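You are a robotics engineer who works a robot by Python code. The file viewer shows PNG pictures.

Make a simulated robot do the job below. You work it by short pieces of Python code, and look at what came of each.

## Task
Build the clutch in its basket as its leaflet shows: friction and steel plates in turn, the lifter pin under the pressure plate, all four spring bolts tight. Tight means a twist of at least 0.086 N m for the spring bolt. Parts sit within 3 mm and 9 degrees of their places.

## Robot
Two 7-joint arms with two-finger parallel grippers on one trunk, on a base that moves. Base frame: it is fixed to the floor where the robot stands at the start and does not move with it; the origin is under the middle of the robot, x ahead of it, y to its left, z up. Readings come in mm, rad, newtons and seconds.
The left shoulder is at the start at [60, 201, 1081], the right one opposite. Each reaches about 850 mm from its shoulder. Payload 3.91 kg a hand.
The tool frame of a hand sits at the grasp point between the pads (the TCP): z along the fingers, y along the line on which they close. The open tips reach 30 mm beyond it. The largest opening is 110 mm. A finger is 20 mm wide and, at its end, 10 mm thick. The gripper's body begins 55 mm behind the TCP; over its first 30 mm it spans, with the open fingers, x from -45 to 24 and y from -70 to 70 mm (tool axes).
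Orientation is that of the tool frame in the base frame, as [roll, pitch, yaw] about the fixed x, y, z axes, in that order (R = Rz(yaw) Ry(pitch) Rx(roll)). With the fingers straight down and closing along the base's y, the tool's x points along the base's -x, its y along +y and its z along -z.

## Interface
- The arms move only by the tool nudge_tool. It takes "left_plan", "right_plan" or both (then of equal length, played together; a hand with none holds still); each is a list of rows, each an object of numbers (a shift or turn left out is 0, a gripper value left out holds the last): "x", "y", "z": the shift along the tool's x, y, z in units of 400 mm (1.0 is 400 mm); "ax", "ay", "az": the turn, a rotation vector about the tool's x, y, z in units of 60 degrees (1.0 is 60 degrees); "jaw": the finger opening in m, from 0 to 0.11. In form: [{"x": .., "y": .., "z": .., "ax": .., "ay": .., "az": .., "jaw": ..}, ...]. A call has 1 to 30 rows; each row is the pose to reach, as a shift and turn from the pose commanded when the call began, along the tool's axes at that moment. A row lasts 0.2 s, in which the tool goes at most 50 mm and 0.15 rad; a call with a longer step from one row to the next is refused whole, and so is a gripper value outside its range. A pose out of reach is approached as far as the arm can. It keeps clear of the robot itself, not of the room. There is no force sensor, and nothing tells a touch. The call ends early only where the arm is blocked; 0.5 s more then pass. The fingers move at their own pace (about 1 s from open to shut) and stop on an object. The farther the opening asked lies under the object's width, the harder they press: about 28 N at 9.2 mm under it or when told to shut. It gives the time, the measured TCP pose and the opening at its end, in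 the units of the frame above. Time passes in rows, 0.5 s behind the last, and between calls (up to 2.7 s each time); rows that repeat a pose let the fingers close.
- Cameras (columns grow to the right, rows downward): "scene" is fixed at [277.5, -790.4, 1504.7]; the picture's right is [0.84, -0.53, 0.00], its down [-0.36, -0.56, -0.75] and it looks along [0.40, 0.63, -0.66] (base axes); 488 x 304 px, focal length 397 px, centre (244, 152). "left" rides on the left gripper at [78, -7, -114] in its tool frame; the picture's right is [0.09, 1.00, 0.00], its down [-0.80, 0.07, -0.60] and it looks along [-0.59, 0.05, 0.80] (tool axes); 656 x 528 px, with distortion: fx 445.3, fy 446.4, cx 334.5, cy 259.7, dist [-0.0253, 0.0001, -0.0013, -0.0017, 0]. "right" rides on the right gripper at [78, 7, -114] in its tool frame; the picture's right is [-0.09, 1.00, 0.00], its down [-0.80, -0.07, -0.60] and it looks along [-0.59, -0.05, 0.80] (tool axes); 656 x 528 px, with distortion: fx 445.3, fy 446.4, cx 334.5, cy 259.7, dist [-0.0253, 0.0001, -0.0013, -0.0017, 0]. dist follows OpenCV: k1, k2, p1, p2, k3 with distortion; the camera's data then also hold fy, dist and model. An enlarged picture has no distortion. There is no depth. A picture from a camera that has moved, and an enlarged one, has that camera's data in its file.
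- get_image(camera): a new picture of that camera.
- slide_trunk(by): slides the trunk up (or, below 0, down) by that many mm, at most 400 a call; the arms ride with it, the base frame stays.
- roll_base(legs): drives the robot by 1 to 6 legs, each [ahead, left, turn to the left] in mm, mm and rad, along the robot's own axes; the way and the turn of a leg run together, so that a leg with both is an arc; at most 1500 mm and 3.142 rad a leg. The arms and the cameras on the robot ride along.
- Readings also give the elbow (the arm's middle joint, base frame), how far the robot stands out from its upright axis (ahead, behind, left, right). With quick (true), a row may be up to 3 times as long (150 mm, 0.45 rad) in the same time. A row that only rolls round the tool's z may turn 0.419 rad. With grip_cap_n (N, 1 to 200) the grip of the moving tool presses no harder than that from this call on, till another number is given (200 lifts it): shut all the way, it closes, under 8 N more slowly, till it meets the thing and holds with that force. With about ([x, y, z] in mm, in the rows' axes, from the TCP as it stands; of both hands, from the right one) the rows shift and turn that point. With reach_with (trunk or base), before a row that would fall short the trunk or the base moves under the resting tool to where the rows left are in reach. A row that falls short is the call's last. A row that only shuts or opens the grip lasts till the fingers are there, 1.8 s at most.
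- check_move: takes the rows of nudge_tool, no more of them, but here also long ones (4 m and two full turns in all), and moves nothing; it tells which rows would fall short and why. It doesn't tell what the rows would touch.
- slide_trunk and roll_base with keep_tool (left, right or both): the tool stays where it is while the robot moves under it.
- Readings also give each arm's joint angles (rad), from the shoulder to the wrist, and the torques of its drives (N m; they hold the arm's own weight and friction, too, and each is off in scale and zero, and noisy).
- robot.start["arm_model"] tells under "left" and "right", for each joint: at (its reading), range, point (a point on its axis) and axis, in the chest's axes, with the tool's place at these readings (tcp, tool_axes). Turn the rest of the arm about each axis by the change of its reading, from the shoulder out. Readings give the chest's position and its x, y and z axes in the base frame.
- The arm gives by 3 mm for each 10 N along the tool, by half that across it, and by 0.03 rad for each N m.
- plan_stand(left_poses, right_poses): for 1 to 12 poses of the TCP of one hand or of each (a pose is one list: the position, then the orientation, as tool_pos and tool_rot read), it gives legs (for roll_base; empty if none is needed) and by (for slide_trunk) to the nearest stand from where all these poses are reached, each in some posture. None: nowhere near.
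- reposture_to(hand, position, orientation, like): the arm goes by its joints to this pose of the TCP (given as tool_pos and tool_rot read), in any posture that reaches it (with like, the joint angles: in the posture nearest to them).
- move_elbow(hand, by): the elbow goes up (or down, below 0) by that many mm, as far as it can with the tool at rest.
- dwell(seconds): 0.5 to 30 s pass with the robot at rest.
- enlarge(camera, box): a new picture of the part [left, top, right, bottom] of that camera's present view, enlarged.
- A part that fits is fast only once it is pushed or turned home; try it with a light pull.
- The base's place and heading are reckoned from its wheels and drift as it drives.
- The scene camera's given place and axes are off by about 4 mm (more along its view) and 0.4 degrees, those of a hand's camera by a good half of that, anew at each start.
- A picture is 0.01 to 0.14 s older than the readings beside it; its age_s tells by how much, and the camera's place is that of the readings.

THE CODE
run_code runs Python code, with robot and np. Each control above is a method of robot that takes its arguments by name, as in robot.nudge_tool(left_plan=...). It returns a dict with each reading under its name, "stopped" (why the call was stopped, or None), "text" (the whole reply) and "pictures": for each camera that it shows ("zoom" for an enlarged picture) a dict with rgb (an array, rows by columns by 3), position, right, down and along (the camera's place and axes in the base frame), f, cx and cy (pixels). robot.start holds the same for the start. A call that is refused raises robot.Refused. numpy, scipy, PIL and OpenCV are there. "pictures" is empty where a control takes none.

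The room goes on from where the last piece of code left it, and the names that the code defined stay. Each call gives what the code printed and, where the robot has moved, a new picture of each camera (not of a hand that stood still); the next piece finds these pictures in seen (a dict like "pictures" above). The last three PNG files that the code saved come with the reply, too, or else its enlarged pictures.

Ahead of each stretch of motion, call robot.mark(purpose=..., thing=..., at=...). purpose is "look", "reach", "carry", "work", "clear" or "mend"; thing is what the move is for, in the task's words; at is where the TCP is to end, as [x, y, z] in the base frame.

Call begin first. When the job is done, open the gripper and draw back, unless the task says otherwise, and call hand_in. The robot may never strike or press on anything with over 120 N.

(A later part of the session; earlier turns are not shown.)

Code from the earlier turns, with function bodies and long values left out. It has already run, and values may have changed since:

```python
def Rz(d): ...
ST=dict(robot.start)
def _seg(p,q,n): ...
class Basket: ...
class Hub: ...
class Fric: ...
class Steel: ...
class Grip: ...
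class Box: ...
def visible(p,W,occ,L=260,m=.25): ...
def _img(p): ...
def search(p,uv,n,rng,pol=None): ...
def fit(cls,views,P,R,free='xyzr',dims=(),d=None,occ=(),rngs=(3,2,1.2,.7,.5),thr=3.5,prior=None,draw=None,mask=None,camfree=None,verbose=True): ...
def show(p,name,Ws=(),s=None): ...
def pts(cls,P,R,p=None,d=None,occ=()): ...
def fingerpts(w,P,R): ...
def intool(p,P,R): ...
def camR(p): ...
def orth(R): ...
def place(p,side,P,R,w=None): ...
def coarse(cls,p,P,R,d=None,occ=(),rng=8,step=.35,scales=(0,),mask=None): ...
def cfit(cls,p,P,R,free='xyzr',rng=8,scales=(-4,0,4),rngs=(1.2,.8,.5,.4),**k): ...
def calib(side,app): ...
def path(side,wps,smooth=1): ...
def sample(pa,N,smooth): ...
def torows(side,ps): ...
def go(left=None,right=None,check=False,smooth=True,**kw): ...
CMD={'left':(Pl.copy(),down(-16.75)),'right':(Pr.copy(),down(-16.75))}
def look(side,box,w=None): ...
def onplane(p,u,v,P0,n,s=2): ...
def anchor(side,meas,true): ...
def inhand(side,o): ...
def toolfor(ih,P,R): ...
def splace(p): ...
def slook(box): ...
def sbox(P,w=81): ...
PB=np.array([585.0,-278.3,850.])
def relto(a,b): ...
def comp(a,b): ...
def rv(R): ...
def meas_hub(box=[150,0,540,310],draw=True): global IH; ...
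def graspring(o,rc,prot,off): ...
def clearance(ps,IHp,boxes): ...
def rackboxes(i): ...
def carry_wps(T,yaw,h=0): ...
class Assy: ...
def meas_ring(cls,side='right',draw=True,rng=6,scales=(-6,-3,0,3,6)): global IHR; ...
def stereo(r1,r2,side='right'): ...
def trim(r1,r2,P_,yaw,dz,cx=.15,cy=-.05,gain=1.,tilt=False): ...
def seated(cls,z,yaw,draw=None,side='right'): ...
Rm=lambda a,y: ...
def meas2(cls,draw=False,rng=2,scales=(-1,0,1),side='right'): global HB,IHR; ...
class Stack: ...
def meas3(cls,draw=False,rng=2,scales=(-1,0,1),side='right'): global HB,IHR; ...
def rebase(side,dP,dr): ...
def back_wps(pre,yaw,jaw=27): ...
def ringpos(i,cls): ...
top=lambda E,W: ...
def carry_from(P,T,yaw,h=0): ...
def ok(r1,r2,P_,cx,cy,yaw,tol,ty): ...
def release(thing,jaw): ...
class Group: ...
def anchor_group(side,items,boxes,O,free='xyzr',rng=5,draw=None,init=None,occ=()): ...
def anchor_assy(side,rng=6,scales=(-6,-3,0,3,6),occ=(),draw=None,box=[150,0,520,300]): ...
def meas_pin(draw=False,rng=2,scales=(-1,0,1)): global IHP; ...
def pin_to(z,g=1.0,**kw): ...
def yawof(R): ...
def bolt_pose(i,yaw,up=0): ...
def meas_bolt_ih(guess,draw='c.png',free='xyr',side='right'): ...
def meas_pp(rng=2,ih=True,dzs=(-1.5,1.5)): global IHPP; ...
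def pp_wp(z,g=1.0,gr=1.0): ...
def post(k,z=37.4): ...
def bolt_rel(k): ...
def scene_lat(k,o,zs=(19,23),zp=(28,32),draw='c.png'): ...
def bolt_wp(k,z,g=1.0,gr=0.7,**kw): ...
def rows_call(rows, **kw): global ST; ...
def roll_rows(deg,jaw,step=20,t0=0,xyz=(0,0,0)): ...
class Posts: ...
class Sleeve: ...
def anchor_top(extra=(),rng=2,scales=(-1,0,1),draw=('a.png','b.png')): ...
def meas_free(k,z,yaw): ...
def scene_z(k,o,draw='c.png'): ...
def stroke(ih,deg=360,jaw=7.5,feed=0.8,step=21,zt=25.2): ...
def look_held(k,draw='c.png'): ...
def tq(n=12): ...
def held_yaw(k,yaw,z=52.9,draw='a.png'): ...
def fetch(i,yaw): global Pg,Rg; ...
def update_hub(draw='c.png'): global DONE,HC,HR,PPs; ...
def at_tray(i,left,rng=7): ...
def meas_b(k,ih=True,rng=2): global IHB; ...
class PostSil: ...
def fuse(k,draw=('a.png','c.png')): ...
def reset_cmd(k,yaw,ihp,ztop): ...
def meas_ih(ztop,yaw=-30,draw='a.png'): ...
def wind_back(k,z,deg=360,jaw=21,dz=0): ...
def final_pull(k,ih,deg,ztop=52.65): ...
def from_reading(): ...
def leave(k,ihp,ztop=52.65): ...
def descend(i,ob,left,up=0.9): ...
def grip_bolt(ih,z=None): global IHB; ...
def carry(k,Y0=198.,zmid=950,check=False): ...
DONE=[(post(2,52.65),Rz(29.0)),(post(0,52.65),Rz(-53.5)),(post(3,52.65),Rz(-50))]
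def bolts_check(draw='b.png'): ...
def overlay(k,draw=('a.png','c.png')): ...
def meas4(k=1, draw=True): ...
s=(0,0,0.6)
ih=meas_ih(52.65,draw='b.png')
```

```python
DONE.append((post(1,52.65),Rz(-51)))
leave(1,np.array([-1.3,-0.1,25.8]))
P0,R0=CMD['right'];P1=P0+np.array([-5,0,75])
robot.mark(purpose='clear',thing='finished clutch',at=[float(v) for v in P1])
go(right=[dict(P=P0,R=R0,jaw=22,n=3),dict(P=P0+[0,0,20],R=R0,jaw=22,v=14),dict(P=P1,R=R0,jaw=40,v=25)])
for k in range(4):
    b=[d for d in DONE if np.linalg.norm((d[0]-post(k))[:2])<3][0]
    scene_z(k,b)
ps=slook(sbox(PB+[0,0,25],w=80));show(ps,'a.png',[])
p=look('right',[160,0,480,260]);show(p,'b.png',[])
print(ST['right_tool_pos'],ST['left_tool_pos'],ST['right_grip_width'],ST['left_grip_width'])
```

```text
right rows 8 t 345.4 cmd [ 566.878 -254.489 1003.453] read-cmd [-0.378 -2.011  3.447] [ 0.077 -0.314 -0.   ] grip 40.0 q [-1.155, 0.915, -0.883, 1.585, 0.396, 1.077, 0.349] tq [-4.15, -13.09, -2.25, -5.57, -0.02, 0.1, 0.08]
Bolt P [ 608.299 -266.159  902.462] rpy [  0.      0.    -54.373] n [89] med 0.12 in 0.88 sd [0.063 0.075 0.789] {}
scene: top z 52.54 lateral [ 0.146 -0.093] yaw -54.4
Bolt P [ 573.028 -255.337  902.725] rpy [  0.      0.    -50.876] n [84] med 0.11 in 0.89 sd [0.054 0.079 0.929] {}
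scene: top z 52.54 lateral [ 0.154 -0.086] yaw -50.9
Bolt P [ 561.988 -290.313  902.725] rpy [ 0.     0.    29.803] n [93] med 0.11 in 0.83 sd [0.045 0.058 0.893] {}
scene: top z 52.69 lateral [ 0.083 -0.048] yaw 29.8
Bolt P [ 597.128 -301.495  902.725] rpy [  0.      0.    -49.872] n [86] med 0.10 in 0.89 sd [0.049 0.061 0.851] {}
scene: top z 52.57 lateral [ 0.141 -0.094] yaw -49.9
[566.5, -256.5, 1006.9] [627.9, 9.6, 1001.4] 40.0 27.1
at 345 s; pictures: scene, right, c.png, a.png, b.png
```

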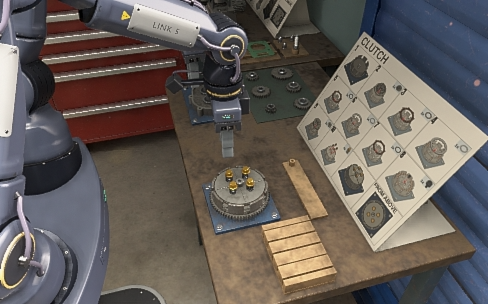

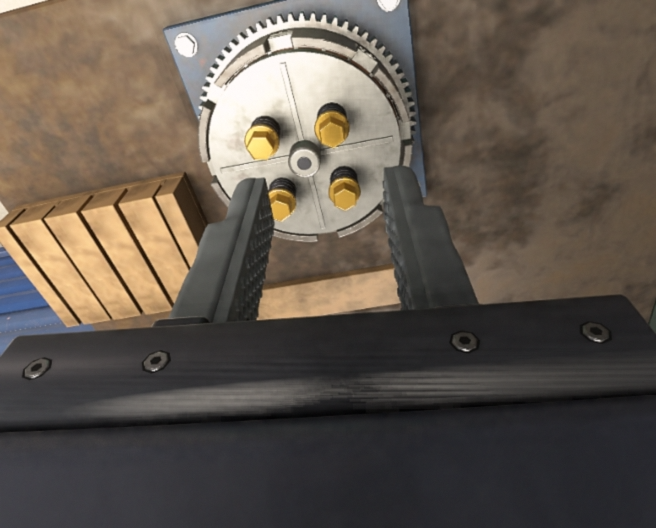

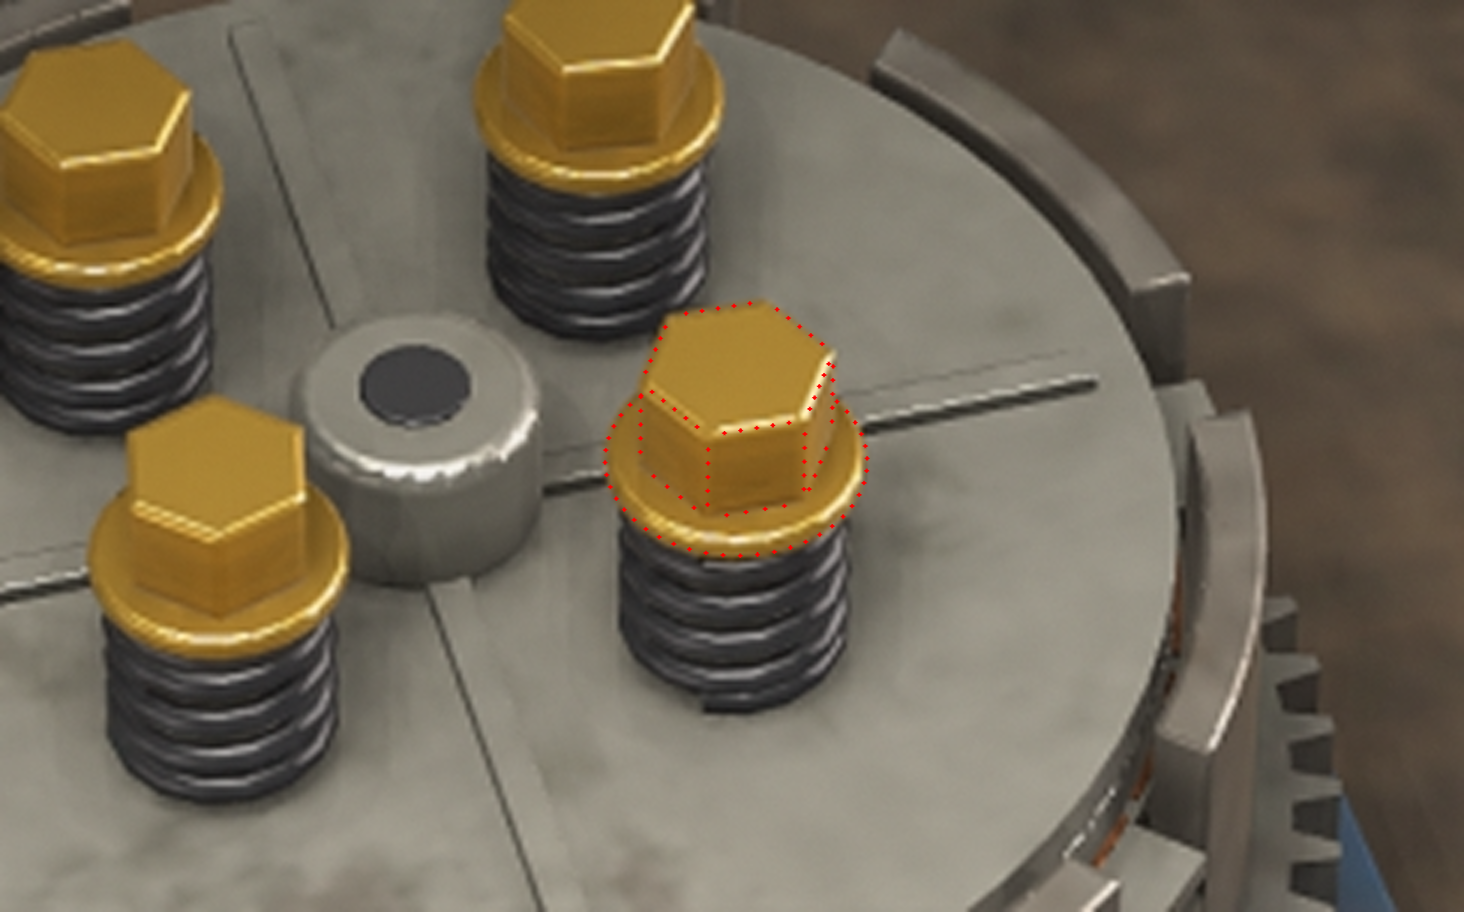

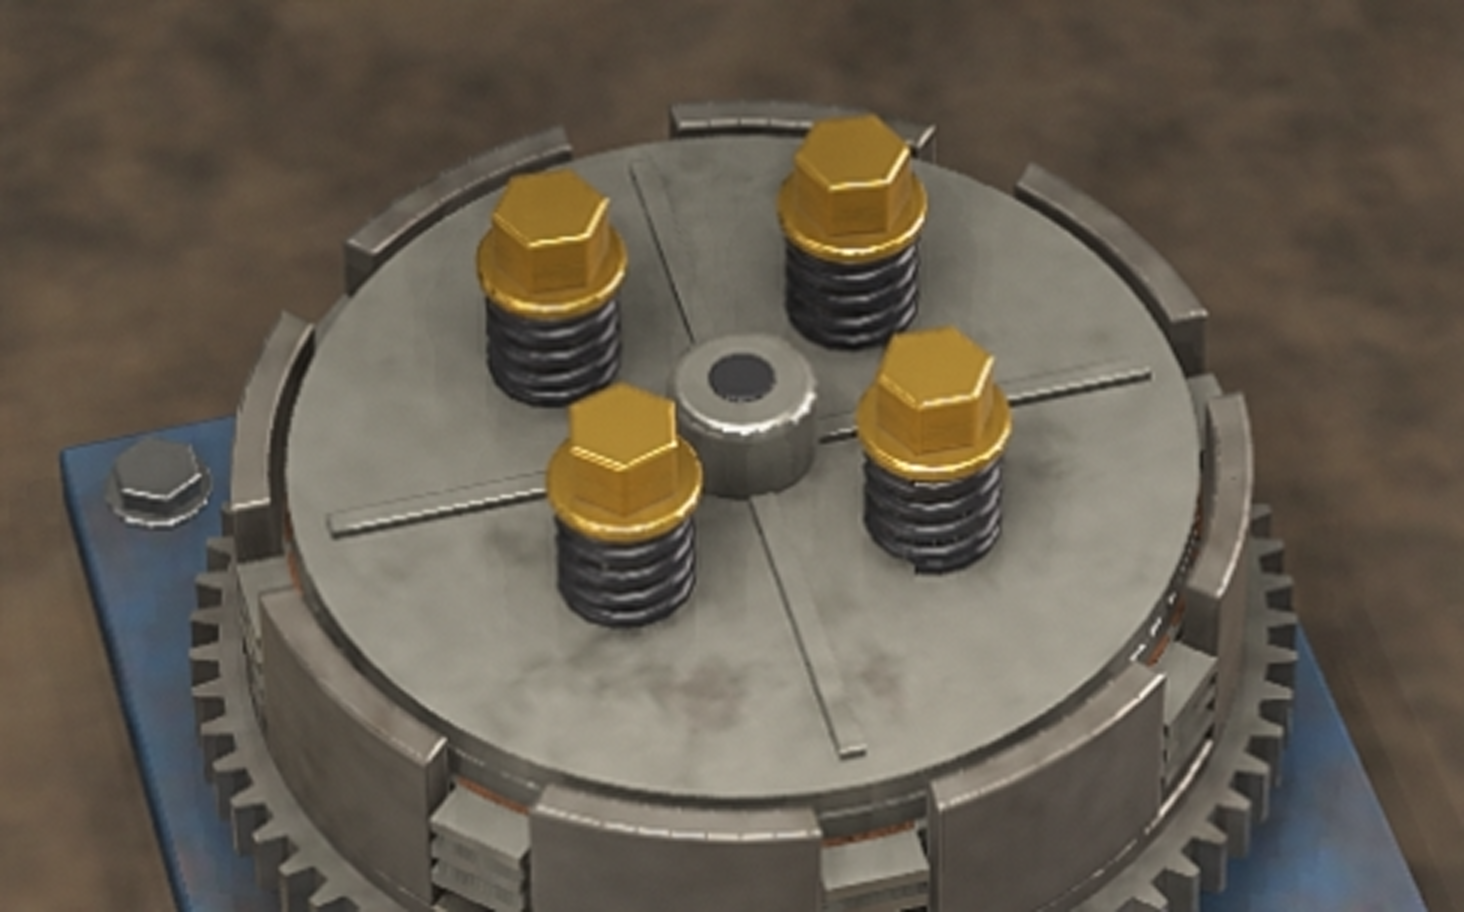

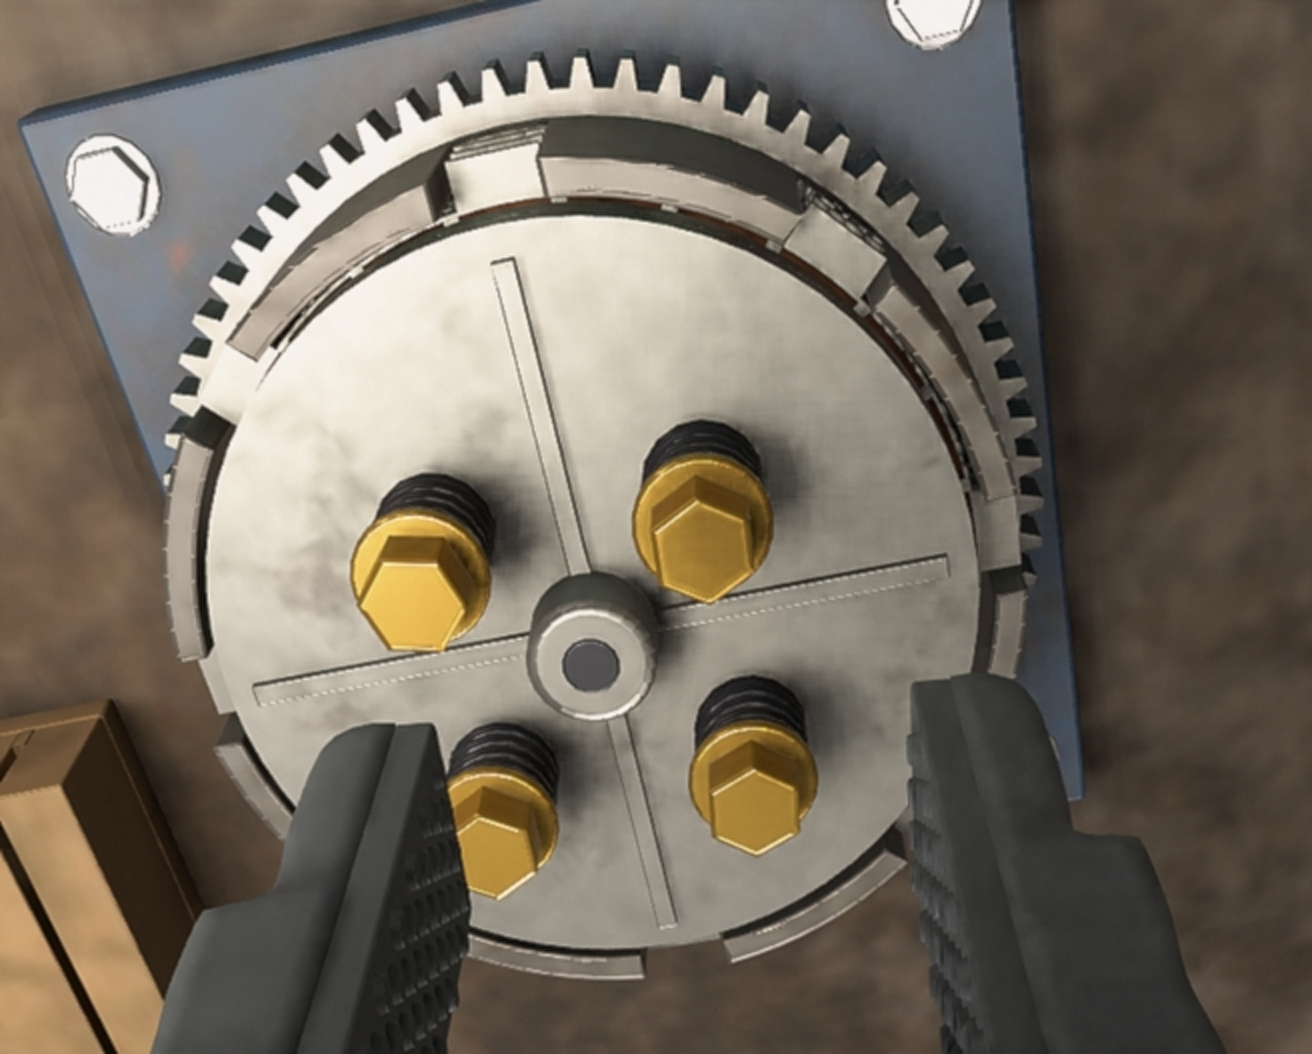

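Request:
hand_in()

```text
Handed in.
```

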